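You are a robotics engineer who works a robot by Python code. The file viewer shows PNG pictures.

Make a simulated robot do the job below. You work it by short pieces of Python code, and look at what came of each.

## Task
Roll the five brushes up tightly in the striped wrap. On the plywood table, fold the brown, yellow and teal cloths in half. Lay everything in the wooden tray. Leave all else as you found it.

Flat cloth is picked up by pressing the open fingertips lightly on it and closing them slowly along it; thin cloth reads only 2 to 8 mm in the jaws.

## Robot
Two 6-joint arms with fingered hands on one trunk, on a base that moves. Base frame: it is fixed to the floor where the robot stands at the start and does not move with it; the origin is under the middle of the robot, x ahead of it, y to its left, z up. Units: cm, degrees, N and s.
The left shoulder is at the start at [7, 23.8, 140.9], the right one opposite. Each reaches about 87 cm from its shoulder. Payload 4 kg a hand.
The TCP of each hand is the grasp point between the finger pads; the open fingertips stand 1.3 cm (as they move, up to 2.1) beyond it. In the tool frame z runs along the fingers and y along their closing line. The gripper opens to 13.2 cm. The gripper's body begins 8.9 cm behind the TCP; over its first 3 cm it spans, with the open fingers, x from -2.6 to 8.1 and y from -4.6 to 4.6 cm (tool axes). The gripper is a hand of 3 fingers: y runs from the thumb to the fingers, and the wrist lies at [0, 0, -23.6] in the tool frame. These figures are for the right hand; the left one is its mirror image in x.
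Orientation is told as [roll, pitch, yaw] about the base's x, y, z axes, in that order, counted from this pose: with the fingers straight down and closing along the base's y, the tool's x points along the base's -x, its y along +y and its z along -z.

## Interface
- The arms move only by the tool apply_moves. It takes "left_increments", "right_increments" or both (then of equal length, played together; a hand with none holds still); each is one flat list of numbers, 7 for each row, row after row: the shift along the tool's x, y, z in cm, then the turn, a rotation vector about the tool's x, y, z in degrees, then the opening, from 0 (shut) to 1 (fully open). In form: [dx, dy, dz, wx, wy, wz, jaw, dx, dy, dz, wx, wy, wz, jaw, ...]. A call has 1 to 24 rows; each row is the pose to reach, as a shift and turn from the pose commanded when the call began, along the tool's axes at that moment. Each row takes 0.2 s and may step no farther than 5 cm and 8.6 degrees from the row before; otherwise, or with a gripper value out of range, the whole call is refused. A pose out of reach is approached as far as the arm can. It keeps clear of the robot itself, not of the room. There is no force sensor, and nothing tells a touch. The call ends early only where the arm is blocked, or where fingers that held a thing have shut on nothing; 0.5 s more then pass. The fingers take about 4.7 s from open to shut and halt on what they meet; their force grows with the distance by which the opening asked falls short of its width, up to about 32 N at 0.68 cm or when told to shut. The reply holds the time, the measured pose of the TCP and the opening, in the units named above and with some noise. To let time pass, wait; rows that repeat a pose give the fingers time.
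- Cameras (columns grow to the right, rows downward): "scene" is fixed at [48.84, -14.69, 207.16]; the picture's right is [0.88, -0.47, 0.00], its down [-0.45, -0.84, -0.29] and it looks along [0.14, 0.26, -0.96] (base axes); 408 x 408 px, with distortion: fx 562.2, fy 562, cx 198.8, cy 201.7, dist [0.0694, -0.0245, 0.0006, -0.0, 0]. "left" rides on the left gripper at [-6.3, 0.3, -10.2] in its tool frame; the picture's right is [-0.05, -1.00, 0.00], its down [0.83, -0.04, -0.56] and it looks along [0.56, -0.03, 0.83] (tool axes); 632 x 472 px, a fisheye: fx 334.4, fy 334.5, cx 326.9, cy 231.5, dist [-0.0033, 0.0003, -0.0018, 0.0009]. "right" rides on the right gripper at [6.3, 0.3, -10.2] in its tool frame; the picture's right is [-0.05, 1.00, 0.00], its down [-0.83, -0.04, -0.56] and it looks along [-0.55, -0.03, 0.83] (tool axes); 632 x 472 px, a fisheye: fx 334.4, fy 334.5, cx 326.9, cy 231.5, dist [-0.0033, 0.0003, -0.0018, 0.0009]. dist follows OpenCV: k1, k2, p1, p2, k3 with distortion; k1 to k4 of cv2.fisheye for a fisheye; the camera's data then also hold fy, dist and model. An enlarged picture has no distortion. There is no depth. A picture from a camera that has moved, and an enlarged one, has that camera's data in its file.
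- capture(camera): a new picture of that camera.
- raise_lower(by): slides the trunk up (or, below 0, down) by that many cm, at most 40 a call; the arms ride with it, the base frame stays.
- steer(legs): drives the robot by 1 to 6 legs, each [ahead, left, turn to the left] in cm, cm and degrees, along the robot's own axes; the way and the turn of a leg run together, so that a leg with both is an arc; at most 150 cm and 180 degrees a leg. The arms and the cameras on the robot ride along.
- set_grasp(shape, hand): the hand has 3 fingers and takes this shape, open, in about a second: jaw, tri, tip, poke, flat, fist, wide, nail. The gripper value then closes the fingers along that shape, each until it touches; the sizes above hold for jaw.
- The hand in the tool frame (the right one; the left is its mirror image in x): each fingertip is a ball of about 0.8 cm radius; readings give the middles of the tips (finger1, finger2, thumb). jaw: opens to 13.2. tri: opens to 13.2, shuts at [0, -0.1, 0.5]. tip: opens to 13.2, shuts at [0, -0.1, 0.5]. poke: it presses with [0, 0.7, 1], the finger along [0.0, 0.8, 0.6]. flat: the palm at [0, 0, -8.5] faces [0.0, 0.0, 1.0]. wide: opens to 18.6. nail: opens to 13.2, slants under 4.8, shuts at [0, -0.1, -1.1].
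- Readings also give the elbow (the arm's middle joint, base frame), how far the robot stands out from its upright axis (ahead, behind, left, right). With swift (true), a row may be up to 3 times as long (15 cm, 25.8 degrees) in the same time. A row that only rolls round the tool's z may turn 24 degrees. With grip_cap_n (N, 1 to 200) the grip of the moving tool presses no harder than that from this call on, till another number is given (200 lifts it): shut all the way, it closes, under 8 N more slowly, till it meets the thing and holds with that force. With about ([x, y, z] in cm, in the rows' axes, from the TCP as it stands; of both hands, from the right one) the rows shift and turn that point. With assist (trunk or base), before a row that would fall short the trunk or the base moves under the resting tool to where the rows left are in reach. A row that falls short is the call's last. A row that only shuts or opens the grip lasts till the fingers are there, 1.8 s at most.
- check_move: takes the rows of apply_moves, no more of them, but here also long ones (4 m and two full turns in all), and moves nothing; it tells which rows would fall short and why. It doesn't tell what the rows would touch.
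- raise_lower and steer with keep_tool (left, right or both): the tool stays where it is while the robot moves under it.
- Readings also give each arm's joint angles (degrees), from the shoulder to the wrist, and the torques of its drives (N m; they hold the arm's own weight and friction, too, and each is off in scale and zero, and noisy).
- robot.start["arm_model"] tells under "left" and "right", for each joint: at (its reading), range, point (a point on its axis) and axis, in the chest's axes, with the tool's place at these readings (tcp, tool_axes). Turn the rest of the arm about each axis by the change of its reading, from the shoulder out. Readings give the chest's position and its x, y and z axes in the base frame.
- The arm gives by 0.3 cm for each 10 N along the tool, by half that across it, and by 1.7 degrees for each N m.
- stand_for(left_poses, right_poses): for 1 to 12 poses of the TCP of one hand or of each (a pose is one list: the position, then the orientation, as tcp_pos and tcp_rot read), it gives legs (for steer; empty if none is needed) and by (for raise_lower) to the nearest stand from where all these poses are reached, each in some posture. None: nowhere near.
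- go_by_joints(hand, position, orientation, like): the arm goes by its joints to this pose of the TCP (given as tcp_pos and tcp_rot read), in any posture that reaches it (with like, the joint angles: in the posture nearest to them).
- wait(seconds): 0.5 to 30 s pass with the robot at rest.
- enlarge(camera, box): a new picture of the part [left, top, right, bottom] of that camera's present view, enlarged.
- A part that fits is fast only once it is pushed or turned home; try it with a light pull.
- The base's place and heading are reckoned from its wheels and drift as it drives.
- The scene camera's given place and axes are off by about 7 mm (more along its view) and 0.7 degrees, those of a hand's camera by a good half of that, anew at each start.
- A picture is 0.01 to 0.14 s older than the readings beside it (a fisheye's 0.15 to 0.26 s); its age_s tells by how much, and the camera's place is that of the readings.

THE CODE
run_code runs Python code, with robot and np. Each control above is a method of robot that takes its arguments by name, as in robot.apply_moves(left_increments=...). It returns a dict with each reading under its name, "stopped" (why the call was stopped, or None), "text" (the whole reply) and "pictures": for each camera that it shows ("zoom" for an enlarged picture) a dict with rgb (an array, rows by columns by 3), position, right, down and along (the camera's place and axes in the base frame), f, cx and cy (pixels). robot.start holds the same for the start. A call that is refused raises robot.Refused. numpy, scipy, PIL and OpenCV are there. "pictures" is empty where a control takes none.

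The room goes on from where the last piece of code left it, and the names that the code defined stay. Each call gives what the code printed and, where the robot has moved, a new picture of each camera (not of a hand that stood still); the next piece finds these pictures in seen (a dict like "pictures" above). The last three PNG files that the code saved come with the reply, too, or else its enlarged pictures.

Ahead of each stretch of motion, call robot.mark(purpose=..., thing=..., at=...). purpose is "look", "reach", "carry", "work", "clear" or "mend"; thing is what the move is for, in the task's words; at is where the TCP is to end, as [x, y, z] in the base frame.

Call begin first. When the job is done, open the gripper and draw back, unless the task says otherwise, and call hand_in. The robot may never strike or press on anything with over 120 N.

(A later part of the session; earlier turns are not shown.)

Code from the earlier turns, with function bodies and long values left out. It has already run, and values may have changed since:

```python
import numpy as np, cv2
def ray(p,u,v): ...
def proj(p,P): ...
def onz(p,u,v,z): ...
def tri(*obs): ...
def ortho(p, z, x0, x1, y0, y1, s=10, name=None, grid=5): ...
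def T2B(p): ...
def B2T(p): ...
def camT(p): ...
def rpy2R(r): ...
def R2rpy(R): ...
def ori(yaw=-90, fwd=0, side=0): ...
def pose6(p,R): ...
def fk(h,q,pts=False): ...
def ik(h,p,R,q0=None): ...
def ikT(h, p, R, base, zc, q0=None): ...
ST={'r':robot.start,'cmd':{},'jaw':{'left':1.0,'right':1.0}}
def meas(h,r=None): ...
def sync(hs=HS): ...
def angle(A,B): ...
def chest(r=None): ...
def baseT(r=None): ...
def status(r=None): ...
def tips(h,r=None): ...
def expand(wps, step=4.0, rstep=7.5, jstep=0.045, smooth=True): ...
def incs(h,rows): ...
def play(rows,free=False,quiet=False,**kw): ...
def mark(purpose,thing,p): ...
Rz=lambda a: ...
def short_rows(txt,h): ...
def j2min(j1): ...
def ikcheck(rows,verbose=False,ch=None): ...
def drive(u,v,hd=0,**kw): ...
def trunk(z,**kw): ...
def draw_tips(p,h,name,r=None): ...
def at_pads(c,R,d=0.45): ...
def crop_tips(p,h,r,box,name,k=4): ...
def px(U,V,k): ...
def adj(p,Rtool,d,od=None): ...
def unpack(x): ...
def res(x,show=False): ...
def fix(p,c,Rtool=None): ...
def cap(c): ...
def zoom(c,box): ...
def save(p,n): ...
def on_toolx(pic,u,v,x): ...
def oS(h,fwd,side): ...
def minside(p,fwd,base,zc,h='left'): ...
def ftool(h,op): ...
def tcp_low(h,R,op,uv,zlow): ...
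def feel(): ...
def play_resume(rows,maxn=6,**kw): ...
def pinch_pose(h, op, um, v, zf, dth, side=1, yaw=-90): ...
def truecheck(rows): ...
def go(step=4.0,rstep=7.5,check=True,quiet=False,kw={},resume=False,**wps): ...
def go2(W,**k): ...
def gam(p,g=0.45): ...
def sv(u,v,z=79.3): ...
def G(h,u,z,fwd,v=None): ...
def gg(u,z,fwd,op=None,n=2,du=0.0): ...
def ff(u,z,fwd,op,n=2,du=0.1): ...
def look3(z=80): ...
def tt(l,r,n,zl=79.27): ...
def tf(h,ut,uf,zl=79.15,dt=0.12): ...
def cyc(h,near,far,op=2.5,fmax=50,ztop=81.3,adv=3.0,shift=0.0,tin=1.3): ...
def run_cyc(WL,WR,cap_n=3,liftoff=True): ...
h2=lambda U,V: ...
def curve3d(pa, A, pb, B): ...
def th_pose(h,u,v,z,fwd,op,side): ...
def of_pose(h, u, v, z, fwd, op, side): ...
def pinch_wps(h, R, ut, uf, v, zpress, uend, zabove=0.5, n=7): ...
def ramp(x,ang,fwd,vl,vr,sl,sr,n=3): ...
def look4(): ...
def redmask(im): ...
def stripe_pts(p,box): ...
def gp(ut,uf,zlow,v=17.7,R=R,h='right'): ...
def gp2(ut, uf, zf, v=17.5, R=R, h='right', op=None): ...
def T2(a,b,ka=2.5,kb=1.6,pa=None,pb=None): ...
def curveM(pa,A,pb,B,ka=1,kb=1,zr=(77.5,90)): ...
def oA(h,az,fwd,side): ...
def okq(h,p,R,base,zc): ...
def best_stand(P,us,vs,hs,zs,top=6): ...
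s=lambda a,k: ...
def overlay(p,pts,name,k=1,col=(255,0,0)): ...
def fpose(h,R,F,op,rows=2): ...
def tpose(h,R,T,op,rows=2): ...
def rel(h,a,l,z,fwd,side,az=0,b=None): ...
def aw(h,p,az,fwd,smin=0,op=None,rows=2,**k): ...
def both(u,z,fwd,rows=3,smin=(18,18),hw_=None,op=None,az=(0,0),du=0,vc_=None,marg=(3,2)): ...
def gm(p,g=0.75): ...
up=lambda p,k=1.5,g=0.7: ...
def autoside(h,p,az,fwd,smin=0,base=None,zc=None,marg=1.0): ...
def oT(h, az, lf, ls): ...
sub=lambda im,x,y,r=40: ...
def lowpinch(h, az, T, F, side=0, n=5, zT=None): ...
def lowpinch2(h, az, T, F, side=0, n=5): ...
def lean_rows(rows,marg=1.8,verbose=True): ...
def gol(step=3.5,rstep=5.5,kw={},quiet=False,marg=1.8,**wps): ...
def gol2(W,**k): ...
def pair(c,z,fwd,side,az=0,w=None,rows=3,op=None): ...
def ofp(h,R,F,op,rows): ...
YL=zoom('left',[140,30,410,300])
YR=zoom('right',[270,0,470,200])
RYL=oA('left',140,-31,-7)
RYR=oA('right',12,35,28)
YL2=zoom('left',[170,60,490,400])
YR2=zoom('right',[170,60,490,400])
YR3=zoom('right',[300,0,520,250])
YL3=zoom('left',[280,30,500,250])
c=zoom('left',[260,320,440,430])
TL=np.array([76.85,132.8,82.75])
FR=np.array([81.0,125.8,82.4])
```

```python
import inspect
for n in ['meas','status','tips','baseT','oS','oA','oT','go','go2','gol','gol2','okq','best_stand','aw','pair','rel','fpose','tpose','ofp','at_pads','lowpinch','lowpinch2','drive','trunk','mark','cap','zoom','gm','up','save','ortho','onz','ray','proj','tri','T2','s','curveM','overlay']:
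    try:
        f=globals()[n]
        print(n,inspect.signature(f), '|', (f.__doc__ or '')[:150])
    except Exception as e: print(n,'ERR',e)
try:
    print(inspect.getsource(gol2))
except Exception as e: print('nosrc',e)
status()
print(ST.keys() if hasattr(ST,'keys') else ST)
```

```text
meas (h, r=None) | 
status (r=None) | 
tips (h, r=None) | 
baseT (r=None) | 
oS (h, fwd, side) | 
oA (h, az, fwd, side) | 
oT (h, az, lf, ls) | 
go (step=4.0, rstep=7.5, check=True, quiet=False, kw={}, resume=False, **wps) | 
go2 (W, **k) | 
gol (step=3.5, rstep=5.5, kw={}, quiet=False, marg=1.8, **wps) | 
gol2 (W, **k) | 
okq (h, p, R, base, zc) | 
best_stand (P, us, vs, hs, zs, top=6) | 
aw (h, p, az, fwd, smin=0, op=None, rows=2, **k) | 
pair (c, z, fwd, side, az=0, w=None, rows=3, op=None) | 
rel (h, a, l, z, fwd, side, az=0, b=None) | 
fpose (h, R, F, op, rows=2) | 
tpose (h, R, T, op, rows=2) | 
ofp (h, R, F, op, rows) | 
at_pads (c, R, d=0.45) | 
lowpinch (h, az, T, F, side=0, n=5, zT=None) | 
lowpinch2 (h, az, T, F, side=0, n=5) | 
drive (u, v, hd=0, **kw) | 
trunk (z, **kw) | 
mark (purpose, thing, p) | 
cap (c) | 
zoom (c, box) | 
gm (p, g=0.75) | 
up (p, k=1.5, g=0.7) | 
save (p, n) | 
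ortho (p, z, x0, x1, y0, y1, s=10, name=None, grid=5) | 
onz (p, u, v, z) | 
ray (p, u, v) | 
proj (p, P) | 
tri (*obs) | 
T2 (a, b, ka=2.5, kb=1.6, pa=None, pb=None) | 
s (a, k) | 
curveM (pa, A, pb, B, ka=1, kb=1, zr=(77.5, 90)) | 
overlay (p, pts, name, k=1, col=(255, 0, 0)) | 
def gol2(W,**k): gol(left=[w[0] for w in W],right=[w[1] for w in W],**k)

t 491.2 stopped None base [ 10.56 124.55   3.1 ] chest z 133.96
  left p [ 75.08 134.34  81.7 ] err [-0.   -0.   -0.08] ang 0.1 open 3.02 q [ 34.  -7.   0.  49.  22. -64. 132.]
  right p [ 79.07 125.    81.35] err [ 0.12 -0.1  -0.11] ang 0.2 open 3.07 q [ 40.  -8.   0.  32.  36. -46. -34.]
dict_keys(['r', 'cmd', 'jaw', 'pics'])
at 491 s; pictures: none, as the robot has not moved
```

```python
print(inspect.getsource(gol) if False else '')
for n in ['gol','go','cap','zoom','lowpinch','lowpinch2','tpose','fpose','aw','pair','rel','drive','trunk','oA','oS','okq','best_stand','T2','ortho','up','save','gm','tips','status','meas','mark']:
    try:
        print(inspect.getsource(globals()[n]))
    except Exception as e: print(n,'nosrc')
pl=cap('left'); pr=cap('right')
save(up(pl,1.5,0.7),'l.png') if False else None
```

```text
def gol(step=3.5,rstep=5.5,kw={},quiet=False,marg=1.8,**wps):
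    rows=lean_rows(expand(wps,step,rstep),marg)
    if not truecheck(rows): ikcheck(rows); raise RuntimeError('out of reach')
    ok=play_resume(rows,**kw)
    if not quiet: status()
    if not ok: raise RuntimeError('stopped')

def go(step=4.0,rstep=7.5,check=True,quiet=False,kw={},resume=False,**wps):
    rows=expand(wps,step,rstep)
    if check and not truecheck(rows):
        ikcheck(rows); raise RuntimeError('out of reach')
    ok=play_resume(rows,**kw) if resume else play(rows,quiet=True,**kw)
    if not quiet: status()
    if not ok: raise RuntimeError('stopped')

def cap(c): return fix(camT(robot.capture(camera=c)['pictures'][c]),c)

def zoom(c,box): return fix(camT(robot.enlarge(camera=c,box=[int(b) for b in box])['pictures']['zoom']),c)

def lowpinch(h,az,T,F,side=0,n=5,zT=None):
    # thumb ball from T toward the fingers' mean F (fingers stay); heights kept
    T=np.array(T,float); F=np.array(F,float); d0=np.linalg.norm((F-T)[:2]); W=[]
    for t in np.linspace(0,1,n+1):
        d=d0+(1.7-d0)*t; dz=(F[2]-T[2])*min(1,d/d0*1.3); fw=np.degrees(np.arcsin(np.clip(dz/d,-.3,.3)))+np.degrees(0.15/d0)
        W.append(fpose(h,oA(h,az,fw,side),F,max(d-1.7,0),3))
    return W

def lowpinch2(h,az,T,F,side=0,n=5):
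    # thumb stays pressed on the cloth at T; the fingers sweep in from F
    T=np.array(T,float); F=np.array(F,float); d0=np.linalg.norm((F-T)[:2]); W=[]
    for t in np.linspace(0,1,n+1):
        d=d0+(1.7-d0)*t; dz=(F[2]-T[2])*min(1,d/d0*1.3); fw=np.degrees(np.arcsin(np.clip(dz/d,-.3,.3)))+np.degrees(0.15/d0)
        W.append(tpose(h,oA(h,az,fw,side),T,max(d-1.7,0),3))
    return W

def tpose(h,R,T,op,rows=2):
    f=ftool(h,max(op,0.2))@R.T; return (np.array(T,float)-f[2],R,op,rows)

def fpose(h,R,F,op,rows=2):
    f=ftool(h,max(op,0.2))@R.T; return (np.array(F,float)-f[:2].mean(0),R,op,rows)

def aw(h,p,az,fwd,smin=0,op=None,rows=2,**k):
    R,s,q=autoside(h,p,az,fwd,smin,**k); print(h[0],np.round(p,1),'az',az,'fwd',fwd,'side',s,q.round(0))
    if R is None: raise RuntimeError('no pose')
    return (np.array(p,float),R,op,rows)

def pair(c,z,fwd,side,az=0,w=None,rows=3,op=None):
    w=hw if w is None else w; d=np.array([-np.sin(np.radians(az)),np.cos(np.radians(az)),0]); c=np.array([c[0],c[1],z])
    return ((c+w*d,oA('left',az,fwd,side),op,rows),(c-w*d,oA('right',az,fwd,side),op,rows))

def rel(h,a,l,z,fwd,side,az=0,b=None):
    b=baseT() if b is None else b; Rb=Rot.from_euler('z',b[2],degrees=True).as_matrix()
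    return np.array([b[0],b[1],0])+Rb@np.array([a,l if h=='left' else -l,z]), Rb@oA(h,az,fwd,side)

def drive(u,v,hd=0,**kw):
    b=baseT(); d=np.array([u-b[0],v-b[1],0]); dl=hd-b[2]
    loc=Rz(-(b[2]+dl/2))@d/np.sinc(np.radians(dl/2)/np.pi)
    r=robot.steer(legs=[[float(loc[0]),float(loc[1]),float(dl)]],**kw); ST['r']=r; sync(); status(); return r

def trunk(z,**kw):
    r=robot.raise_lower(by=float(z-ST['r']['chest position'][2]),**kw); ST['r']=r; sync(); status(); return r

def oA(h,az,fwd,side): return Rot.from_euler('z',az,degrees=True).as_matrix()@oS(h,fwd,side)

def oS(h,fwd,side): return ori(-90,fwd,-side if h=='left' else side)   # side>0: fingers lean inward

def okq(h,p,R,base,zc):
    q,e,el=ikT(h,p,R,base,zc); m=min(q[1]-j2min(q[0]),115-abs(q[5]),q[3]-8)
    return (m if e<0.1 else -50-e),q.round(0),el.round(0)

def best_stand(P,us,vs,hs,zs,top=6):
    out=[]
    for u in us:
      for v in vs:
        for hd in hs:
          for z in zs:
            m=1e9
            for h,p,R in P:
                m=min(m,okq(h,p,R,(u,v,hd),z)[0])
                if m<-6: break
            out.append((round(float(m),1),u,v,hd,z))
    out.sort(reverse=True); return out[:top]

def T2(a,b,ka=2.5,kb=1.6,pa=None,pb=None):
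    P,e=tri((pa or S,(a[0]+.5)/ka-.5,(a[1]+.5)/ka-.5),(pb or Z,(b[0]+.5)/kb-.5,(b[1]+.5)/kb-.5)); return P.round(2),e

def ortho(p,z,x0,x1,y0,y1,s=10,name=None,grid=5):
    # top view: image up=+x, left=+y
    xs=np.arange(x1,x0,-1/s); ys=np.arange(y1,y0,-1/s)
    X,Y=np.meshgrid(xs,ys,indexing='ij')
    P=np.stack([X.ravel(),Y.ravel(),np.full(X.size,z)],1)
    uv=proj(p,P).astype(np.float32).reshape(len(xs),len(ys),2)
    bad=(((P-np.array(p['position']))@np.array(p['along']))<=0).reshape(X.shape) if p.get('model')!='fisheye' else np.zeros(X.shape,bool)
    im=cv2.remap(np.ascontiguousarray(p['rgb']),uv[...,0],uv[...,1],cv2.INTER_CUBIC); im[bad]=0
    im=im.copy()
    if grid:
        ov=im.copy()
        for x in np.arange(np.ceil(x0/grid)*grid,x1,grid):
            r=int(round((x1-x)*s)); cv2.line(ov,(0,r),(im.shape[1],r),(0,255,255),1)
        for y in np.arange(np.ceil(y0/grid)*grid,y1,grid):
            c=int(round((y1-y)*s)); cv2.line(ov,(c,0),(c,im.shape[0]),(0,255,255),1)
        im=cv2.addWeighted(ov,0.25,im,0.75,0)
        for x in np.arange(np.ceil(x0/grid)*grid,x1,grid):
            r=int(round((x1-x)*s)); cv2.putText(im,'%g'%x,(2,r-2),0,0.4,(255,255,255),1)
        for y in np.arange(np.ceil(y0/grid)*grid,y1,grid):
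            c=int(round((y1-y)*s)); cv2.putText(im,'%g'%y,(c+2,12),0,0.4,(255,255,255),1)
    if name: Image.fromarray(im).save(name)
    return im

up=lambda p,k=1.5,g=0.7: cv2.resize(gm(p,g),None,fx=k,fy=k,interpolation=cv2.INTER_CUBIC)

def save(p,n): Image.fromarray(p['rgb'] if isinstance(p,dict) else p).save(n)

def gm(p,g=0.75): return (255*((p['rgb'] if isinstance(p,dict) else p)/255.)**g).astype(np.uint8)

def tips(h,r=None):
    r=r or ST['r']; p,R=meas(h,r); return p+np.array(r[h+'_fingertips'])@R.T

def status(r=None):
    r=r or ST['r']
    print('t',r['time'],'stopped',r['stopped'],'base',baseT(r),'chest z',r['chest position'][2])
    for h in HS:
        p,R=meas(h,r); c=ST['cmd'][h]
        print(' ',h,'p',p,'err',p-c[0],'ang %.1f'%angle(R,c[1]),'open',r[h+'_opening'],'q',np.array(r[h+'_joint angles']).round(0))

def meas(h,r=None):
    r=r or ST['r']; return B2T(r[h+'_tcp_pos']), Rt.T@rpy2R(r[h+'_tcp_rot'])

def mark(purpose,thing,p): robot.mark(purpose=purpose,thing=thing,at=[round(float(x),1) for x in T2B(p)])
at 491 s; pictures: none, as the robot has not moved
```

```python
save(up(pl,1.7,0.7),'l.png'); save(up(pr,1.7,0.7),'r.png')
print(tips('left').round(2)); print(tips('right').round(2))
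print(TL,FR)
```

```text
[[ 74.51 136.3   79.74]
 [ 72.85 134.53  80.1 ]
 [ 76.83 132.81  82.65]]
[[ 80.55 126.62  82.71]
 [ 81.61 124.72  81.79]
 [ 77.31 124.78  79.76]]
[ 76.85 132.8   82.75] [ 81.  125.8  82.4]
at 491 s; pictures: l.png, r.png
```

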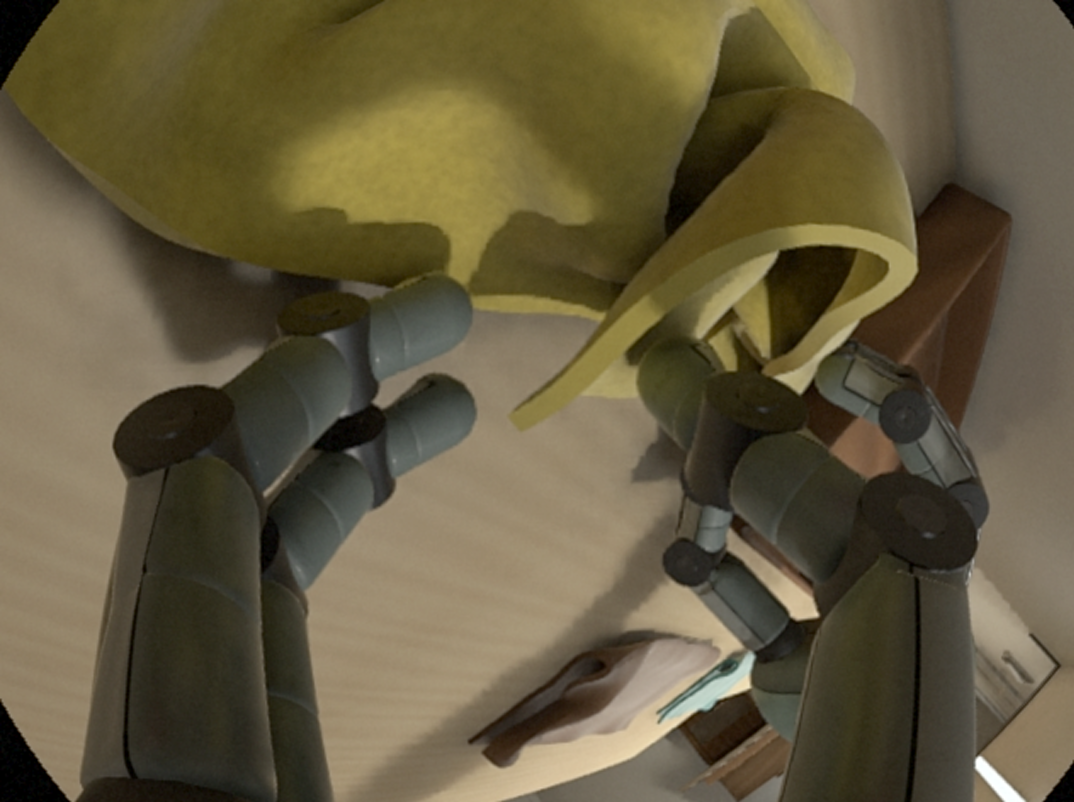

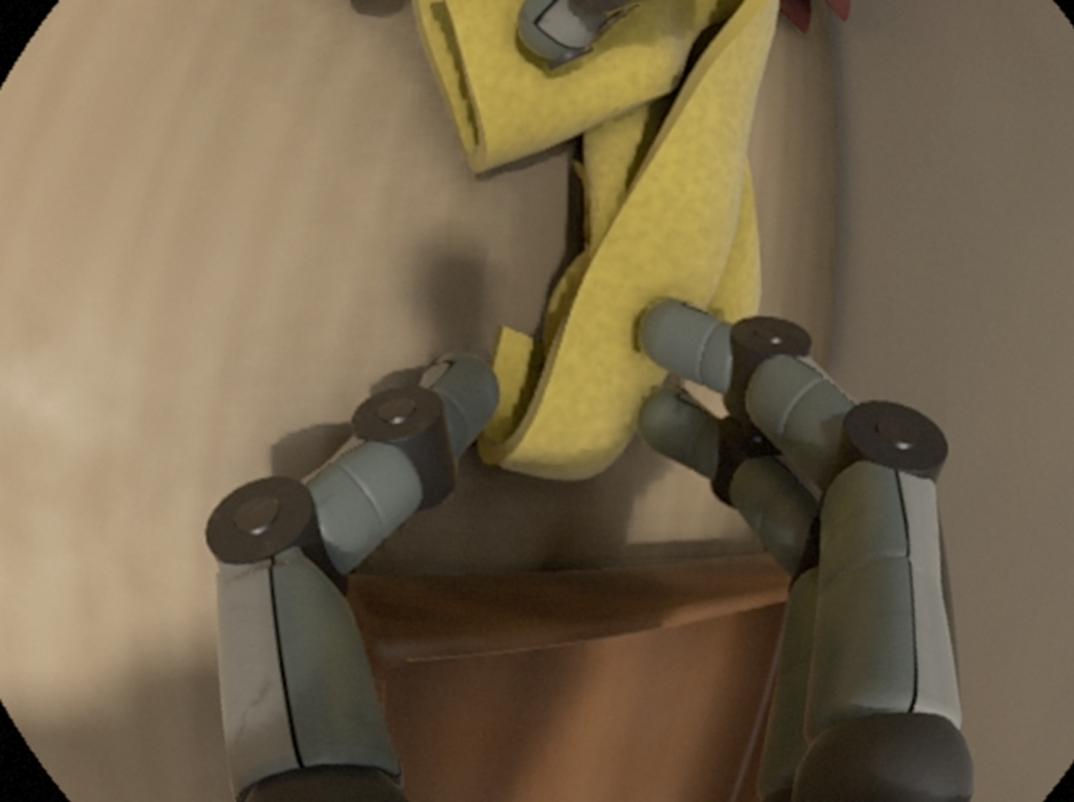

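```python
WL=[tpose('left',RYL,TL,1.8,3),tpose('left',RYL,TL,0.6,3),tpose('left',RYL,TL,0.0,3)]
WR=[fpose('right',RYR,(80.95,125.8,81.9),1.8,3),fpose('right',RYR,(80.9,125.8,81.65),0.6,3),fpose('right',RYR,(80.85,125.8,81.6),0.0,3)]
for w in WR:
    f=w[0]+ftool('right',w[2])@w[1].T; print(f.round(2))
mark('reach','yellow cloth',WL[-1][0])
go(left=WL,right=WR,kw=dict(grip_cap_n=9))
robot.wait(seconds=0.6)
pl=cap('left'); pr=cap('right')
save(up(pl,1.7,0.7),'l.png'); save(up(pr,1.7,0.7),'r.png')
```

```text
[[ 80.41 126.76  82.37]
 [ 81.49 124.84  81.43]
 [ 78.08 125.12  80.  ]]
[[ 80.36 126.76  82.12]
 [ 81.44 124.84  81.18]
 [ 78.99 125.32  80.43]]
[[ 80.23 126.75  82.01]
 [ 81.31 124.82  81.07]
 [ 79.34 125.41  80.67]]
t 494.4 stopped None base [ 10.56 124.55   3.1 ] chest z 133.96
  left p [ 76.09 133.53  82.5 ] err [ 0.02  0.01 -0.05] ang 0.1 open 0.62 q [ 36.  -8.   0.  46.  21. -64. 132.]
  right p [ 80.16 125.33  81.27] err [ 0.25 -0.01 -0.2 ] ang 0.2 open 0.77 q [ 48.  -8.   0.  17.  41. -41. -40.]
at 495 s; pictures: scene, right, left, l.png, r.png
```

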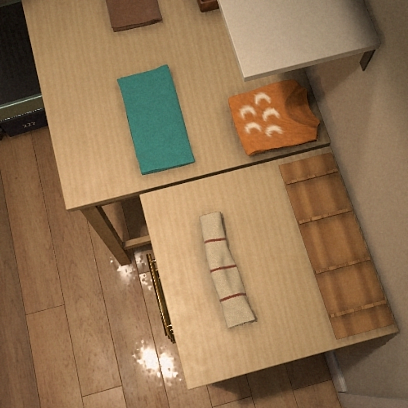

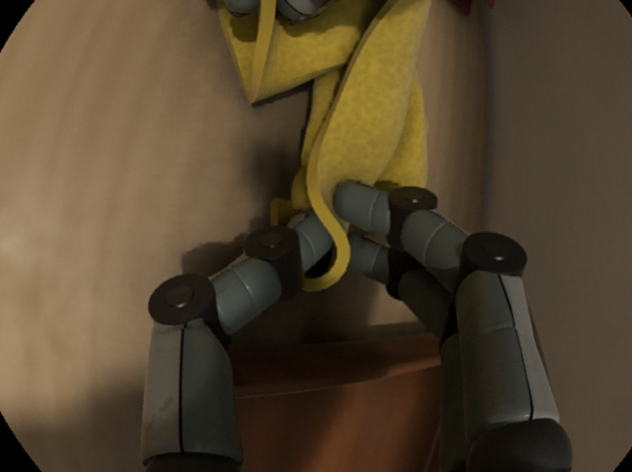

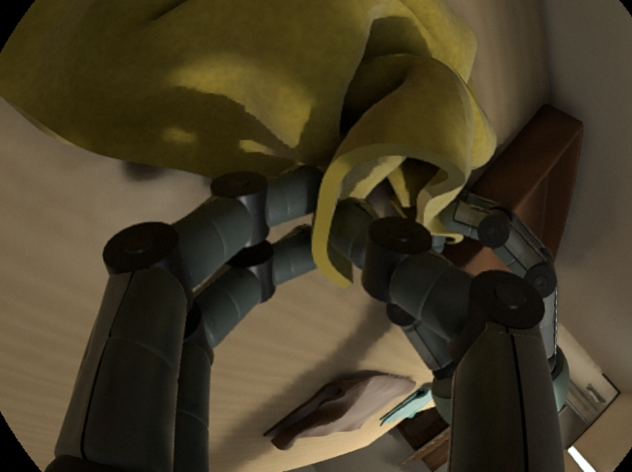

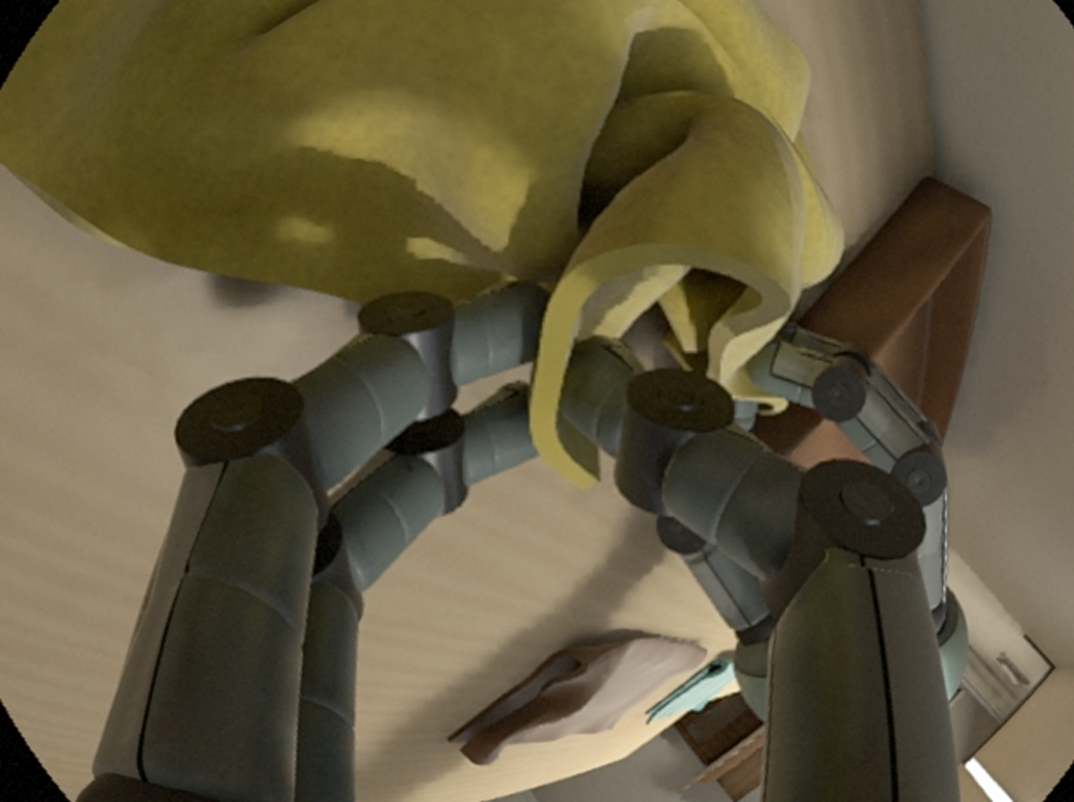

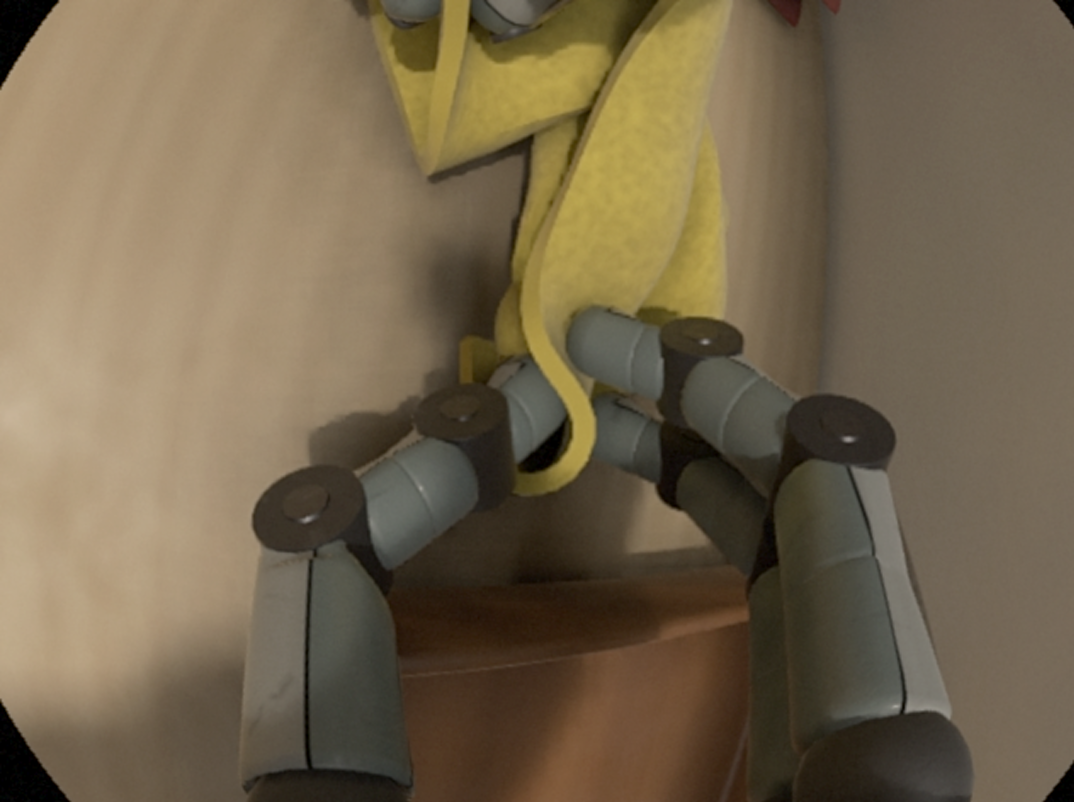

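```python
zl=meas('left')[1][:,2]; print('left z',zl, 'right z',meas('right')[1][:,2])
for zc in (134,138,141):
  for (a,z,f) in [(55,106,17),(58,106,20),(61,99,22),(66,94,25),(70,90,28),(55,81,31)]:
    o=[]
    for h,l in (('left',10),('right',8)):
        for sd in range(10,45):
            p,R=rel(h,a,l,z,f,sd,b=(0,0,0))
            m,q,el=okq(h,p,R,(0,0,0),zc)
            if m>2: break
        o.append((sd,round(float(m),1),q))
    print(zc,a,z,f,o)
```

```text
left z [ 0.31 -0.42 -0.85] right z [ 0.39  0.57 -0.72]
134 55 106 17 [(29, 2.2, array([  26.,   -5.,    0.,  107.,   26., -113.,   12.])), (30, 2.6, array([  26.,   -9.,    0.,  106.,   23., -112.,   11.]))]
134 58 106 20 [(22, 2.6, array([  29.,  -10.,    0.,  103.,   13., -111.,    6.])), (27, 2.2, array([  28.,  -10.,    0.,  102.,   18., -109.,    7.]))]
134 61 99 22 [(21, 2.5, array([ 26.,  -9.,   0.,  92.,  12., -96.,   2.])), (26, 2.4, array([ 26.,  -9.,   0.,  91.,  17., -95.,   2.]))]
134 66 94 25 [(14, 2.0, array([ 30., -11.,   0.,  77.,   3., -82.,   1.])), (19, 2.1, array([ 30., -11.,   0.,  75.,   8., -81.,  -0.]))]
134 70 90 28 [(10, 3.5, array([ 35., -11.,   0.,  61.,  -1., -68.,   2.])), (12, 2.3, array([ 36., -12.,   0.,  59.,  -0., -67.,   2.]))]
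134 55 81 31 [(22, 2.5, array([  4.,  -8.,   0.,  86.,  17., -62., -12.])), (27, 2.4, array([  5.,  -8.,   0.,  84.,  23., -61., -15.]))]
138 55 106 17 [(25, 2.1, array([  22.,   -8.,    0.,  105.,   18., -109.,    7.])), (31, 2.4, array([  22.,   -8.,    0.,  103.,   24., -106.,    8.]))]
138 58 106 20 [(23, 2.3, array([  25.,   -9.,    0.,  100.,   15., -105.,    5.])), (29, 2.6, array([  25.,   -8.,    0.,   99.,   21., -102.,    5.]))]
138 61 99 22 [(21, 2.1, array([ 23.,  -8.,   0.,  89.,  13., -90.,   0.])), (26, 2.0, array([ 24.,  -9.,   0.,  87.,  17., -89.,  -0.]))]
138 66 94 25 [(14, 2.3, array([ 29., -10.,   0.,  71.,   4., -75.,  -0.])), (19, 2.4, array([ 29., -10.,   0.,  70.,   9., -74.,  -2.]))]
138 70 90 28 [(10, 4.3, array([ 36., -10.,   0.,  53.,  -0., -60.,   2.])), (10, 2.5, array([ 36., -12.,   0.,  51.,  -3., -59.,   3.]))]
138 55 81 31 [(20, 2.2, array([  5.,  -8.,   0.,  78.,  16., -54., -13.])), (25, 2.1, array([  6.,  -8.,   0.,  76.,  22., -54., -17.]))]
141 55 106 17 [(25, 2.4, array([  19.,   -8.,    0.,  103.,   18., -105.,    5.])), (31, 2.7, array([  19.,   -7.,    0.,  101.,   24., -102.,    6.]))]
141 58 106 20 [(24, 2.4, array([  22.,   -8.,    0.,   98.,   17., -100.,    3.])), (29, 2.1, array([ 22.,  -8.,   0.,  96.,  21., -98.,   3.]))]
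141 61 99 22 [(21, 2.0, array([ 22.,  -8.,   0.,  85.,  13., -86.,  -1.])), (26, 2.0, array([ 22.,  -8.,   0.,  83.,  18., -84.,  -2.]))]
141 66 94 25 [(13, 2.2, array([ 28., -10.,   0.,  67.,   3., -70.,  -0.])), (18, 2.4, array([ 29., -10.,   0.,  65.,   8., -69.,  -2.]))]
141 70 90 28 [(10, 5.4, array([ 37., -10.,   0.,  45.,   0., -54.,   1.])), (10, 3.7, array([ 38., -12.,   0.,  42.,  -2., -52.,   3.]))]
141 55 81 31 [(19, 2.3, array([  6.,  -8.,   0.,  71.,  16., -48., -14.])), (24, 2.3, array([  7.,  -8.,   0.,  69.,  23., -48., -19.]))]
at 495 s; pictures: none, as the robot has not moved
```

```python
WL=[((75.0,134.0,85.5),oT('left',128,19,24),None,3),
    ((72.5,135.5,89),oT('left',90,20,20),None,4),
    ((70,137,93.5),oT('left',45,21,18),None,4),
    ((68.5,138,98),oT('left',3,22,20),None,4)]
WR=[((78.5,125.0,84.8),oA('right',11,33,26),None,3),
    ((74.5,124.2,89),oA('right',8,29,24),None,4),
    ((71,123.2,93.5),oA('right',5,25,24),None,4),
    ((69.3,122.5,98),oA('right',3,22,25),None,4)]
print(angle(WL[0][1],meas('left')[1]))
for h,W in (('left',WL),('right',WR)):
    for w in W: print(h,okq(h,w[0],w[1],tuple(baseT()),134))
mark('work','yellow cloth',WL[-1][0])
gol(left=WL,right=WR,rstep=7)
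pl=cap('left'); pr=cap('right')
save(up(pl,1.5,0.7),'l.png'); save(up(pr,1.5,0.7),'r.png')
```

```text
14.079904737643224
left (np.float64(5.470927535204767), array([ 33.,  -9.,   0.,  55.,  18., -71., 121.]), array([ 36., 145., 109.]))
left (np.float64(1.6267611035111216), array([ 26., -10.,   0.,  73.,  11., -81.,  86.]), array([ 33., 144., 107.]))
left (np.float64(-0.6581520369815532), array([ 22., -11.,   0.,  88.,   8., -90.,  42.]), array([ 31., 143., 106.]))
left (np.float64(0.9847400973199445), array([ 22.,  -9.,   0.,  97.,  12., -98.,   2.]), array([ 31., 144., 106.]))
right (np.float64(4.98729295779521), array([ 34.,  -9.,   0.,  49.,  26., -56., -22.]), array([ 39., 107., 109.]))
right (np.float64(-1.556171477614285), array([ 24., -12.,   0.,  72.,  15., -71., -10.]), array([ 34., 109., 107.]))
right (np.float64(-4.802349548338517), array([ 20., -15.,   0.,  88.,  10., -84.,  -4.]), array([ 32., 110., 106.]))
right (np.float64(-5.615317006002625), array([ 21., -16.,   0.,  95.,   9., -95.,   1.]), array([ 32., 111., 106.]))
left extra lean [0. 0. 0. 0. 0. 0. 0. 0. 1. 2. 2. 4. 5. 5. 6. 6. 6. 5. 5. 4. 4. 3. 3.]
right extra lean [ 0.  0.  0.  2.  3.  4.  6.  8.  9. 10. 11. 12. 12. 12. 13. 13. 13. 13. 13. 13. 13. 13. 13.]
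t 500.2 stopped None base [ 10.56 124.55   3.1 ] chest z 133.96
  left p [ 68.48 138.03  97.94] err [-0.02  0.03 -0.06] ang 0.2 open 0.48 q [ 22.  -6.   0.  98.  18. -97.   4.]
  right p [ 69.38 122.47  97.94] err [ 0.08 -0.03 -0.06] ang 0.3 open 0.74 q [ 19.  -9.   0.  95.  28. -89.   5.]
at 500 s; pictures: scene, right, left, l.png, r.png
```

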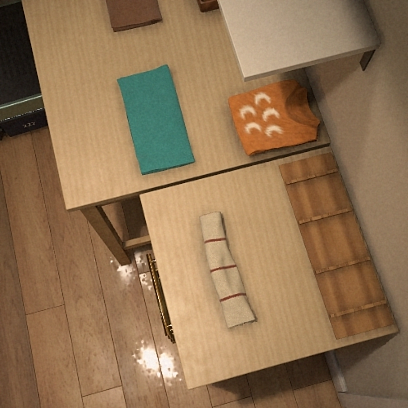

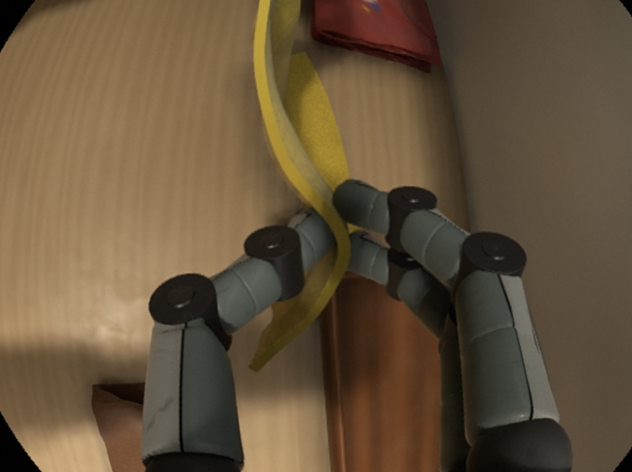

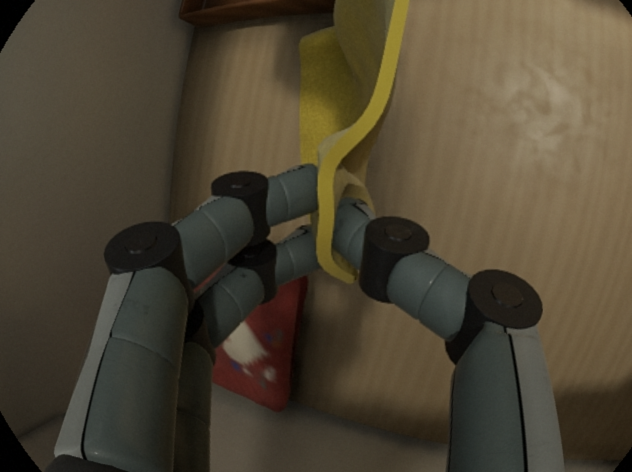

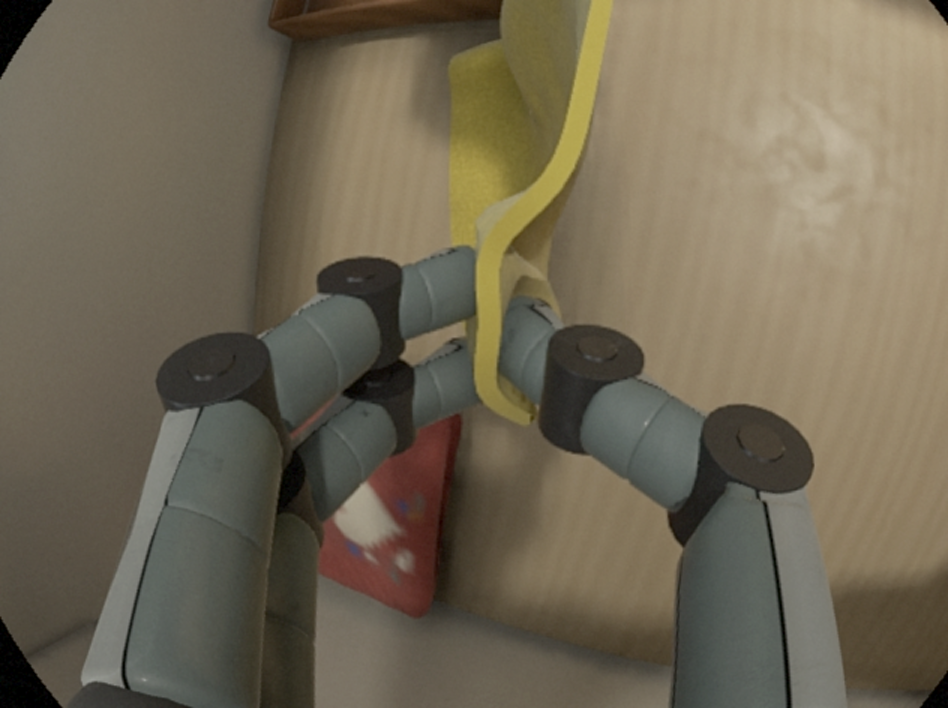

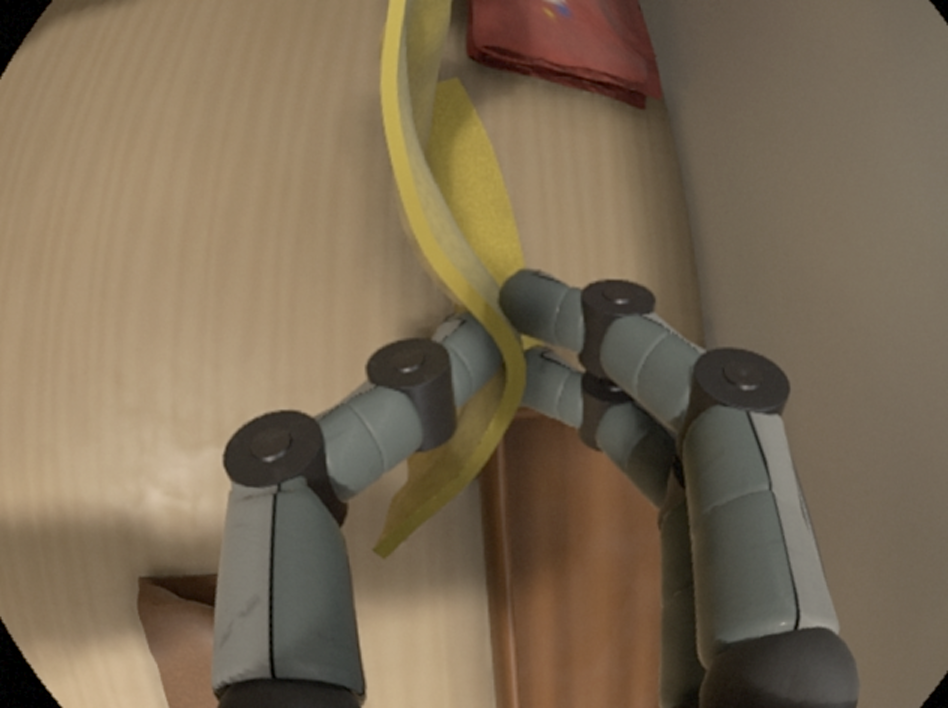

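```python
mark('work','yellow cloth',(54.5,138.5,106))
drive(-3.5,127,0)
b=baseT()
hw=8.5
def hands(u,z,fwd,sl,sr,c=130.0,w=None,rows=3,op=None):
    w=hw if w is None else w
    return (((u,c+w,z),oS('left',fwd,sl),op,rows),((u,c-w,z),oS('right',fwd,sr),op,rows))
W=[hands(54.5,106,20,20,34,rows=5)]
for h,w in zip(('left','right'),W[0]): print(okq(h,np.array(w[0]),w[1],tuple(b),134))
gol2(W)
pl=cap('left'); pr=cap('right')
save(up(pl,1.5,0.7),'l.png'); save(up(pr,1.5,0.7),'r.png')
```

```text
t 502.2 stopped None base [ -3.63 126.6   -0.5 ] chest z 133.96
  left p [ 54.93 137.36  97.92] err [0. 0. 0.] ang 0.0 open 0.48 q [ 22.  -6.   0.  98.  18. -97.   4.]
  right p [ 54.96 121.82  97.93] err [0. 0. 0.] ang 0.0 open 0.74 q [ 19.  -9.   0.  94.  29. -89.   5.]
(np.float64(3.46976735323949), array([  29.,   -7.,    0.,  103.,   14., -112.,    7.]), array([ 22., 146., 108.]))
(np.float64(0.9917972172579717), array([  28.,  -11.,    0.,   99.,   24., -105.,    8.]), array([ 21., 109., 108.]))
right extra lean [3. 4. 3. 3. 2.]
t 504.0 stopped None base [ -3.62 126.6   -0.5 ] chest z 133.95
  left p [ 54.47 138.48 106.02] err [-0.03 -0.02  0.02] ang 0.2 open 0.48 q [  29.   -8.    0.  104.   13. -112.    6.]
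  right p [ 54.51 121.49 105.94] err [ 0.01 -0.01 -0.06] ang 0.3 open 0.74 q [  28.   -9.    0.   99.   28. -104.    9.]
at 504 s; pictures: scene, right, left, l.png, r.png
```

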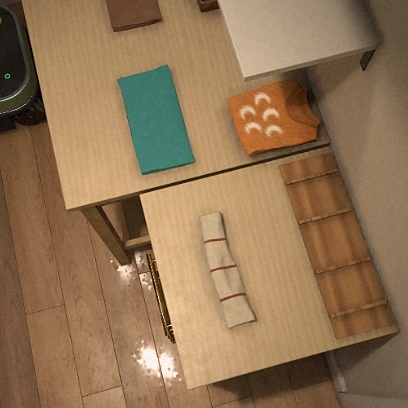

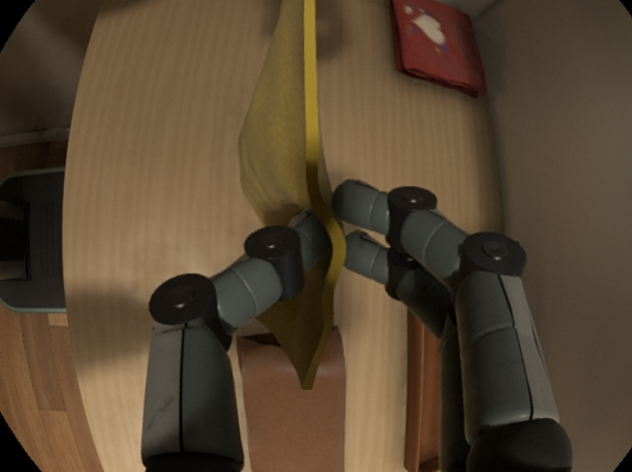

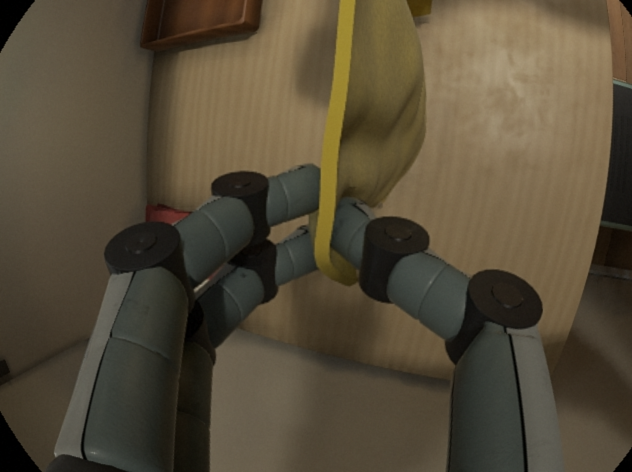

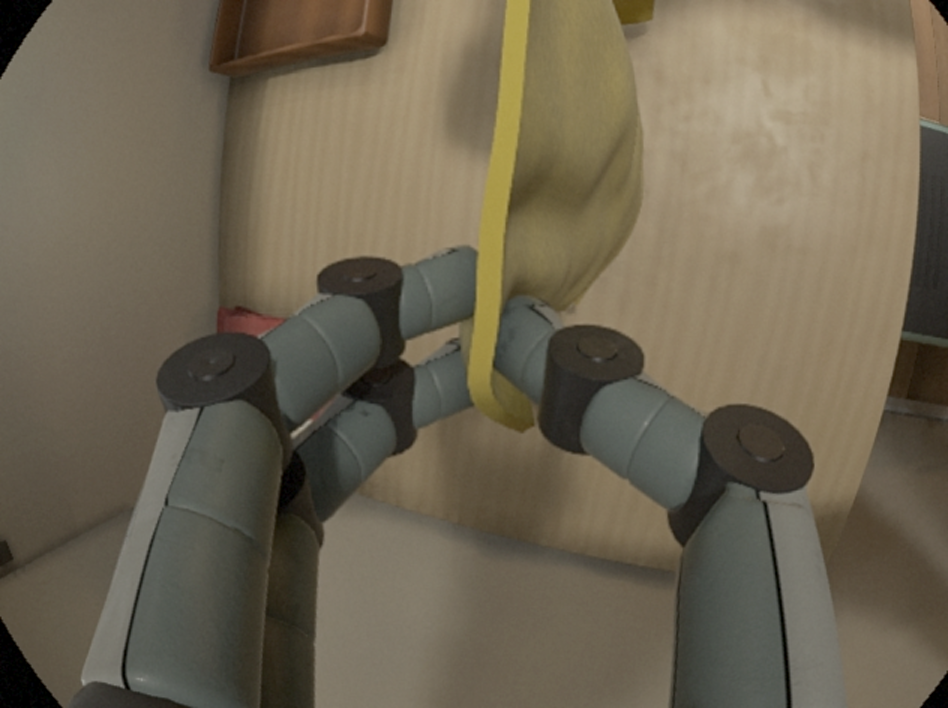

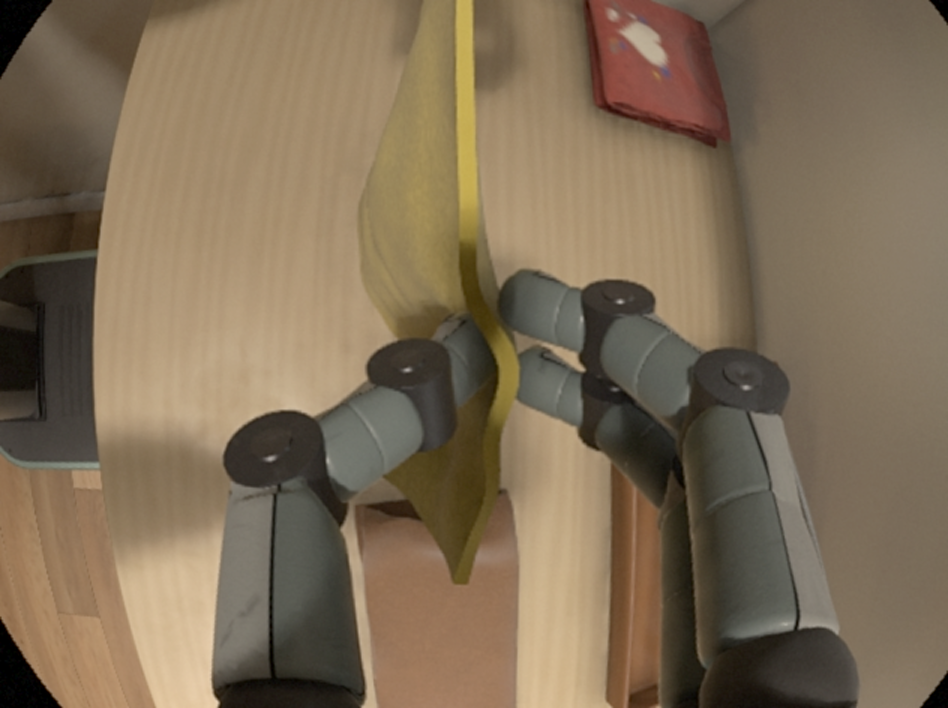

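```python
for px in [(652,17),(622,24),(641,180),(575,310)]:
    a=s(px,1.5); print(px,[onz(pl,a[0],a[1],z).round(1) for z in (78.5,82,86)])
for px in [(360,215),(395,335),(385,482),(460,580),(424,0)]:
    a=s(px,1.5); print(px,[onz(pr,a[0],a[1],z).round(1) for z in (78.5,82,86)])
z1=zoom('left',(330,0,490,160)); z2=zoom('right',(200,100,400,400))
save(up(z1,1.2,0.7),'z1.png'); save(up(z2,1.2,0.7),'z2.png')
```

```text
(652, 17) [array([ 52.2, 118.6,  78.5]), array([ 52.1, 120.2,  82. ]), array([ 52. , 122.1,  86. ])]
(622, 24) [array([ 54.5, 119.3,  78.5]), array([ 54.2, 120.9,  82. ]), array([ 53.8, 122.7,  86. ])]
(641, 180) [array([ 52.8, 131.8,  78.5]), array([ 52.7, 132.2,  82. ]), array([ 52.5, 132.7,  86. ])]
(575, 310) [array([ 57.2, 142. ,  78.5]), array([ 56.6, 141.4,  82. ]), array([ 56. , 140.8,  86. ])]
(360, 215) [array([ 52.8, 133.7,  78.5]), array([ 52.6, 132.6,  82. ]), array([ 52.3, 131.3,  86. ])]
(395, 335) [array([ 55.4, 123.9,  78.5]), array([ 54.9, 123.6,  82. ]), array([ 54.4, 123.3,  86. ])]
(385, 482) [array([ 53.8, 112.3,  78.5]), array([ 53.5, 113.1,  82. ]), array([ 53.1, 114. ,  86. ])]
(460, 580) [array([ 59.3, 103. ,  78.5]), array([ 58.5, 104.6,  82. ]), array([ 57.6, 106.4,  86. ])]
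(424, 0) [array([ 58.3, 157.4,  78.5]), array([ 57.6, 154.2,  82. ]), array([ 56.8, 150.5,  86. ])]
at 508 s; pictures: z1.png, z2.png
```

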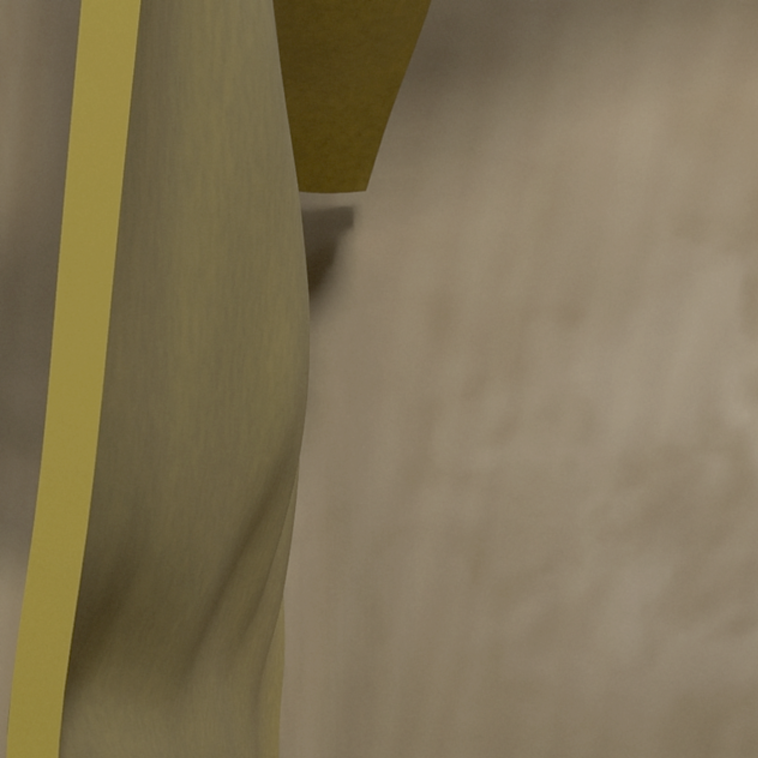

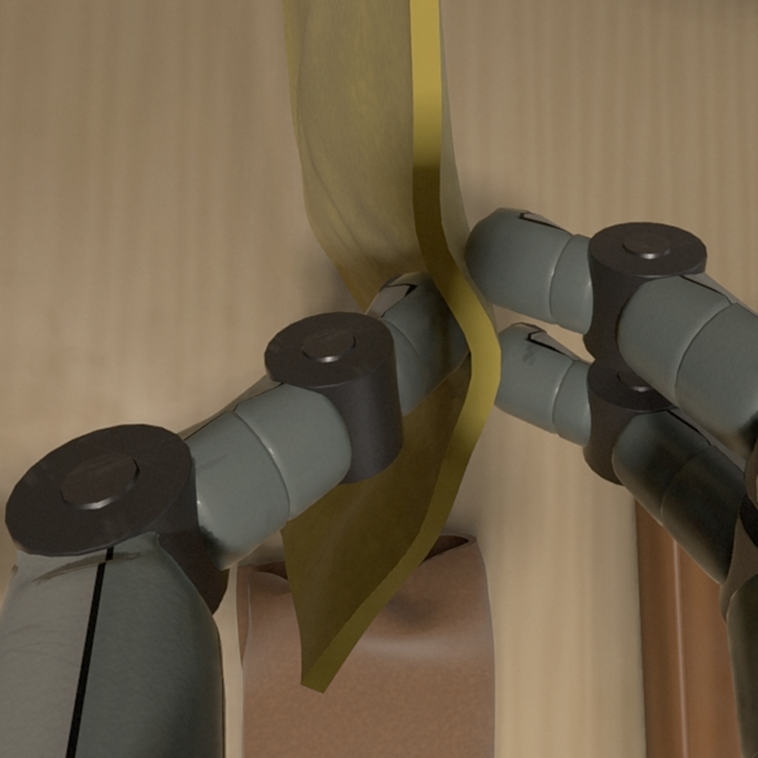

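```python
hw=8.45
W=[hands(56.3,102.5,20,20,33,rows=4),hands(60.2,99,22,18,29,rows=4),hands(65,94.5,25,16,24,rows=4),hands(68.8,90.3,28,16,20,rows=4)]
mark('work','yellow cloth',W[-1][0][0])
gol2(W)
pl=cap('left'); pr=cap('right')
save(up(pl,1.5,0.7),'l.png'); save(up(pr,1.5,0.7),'r.png')
```

```text
right extra lean [0. 1. 1. 1. 1. 1. 0. 0. 0. 0. 0. 0. 0. 0. 0. 0.]
t 512.6 stopped None base [ -3.62 126.6   -0.5 ] chest z 133.96
  left p [ 68.84 138.44  90.27] err [ 0.04 -0.01 -0.03] ang 0.4 open 0.48 q [ 40.  -6.   0.  53.  11. -66.  -4.]
  right p [ 68.78 121.59  90.33] err [-0.02  0.04  0.03] ang 0.2 open 0.72 q [ 42. -11.   0.  48.  11. -61.  -3.]
at 513 s; pictures: scene, right, left, l.png, r.png
```

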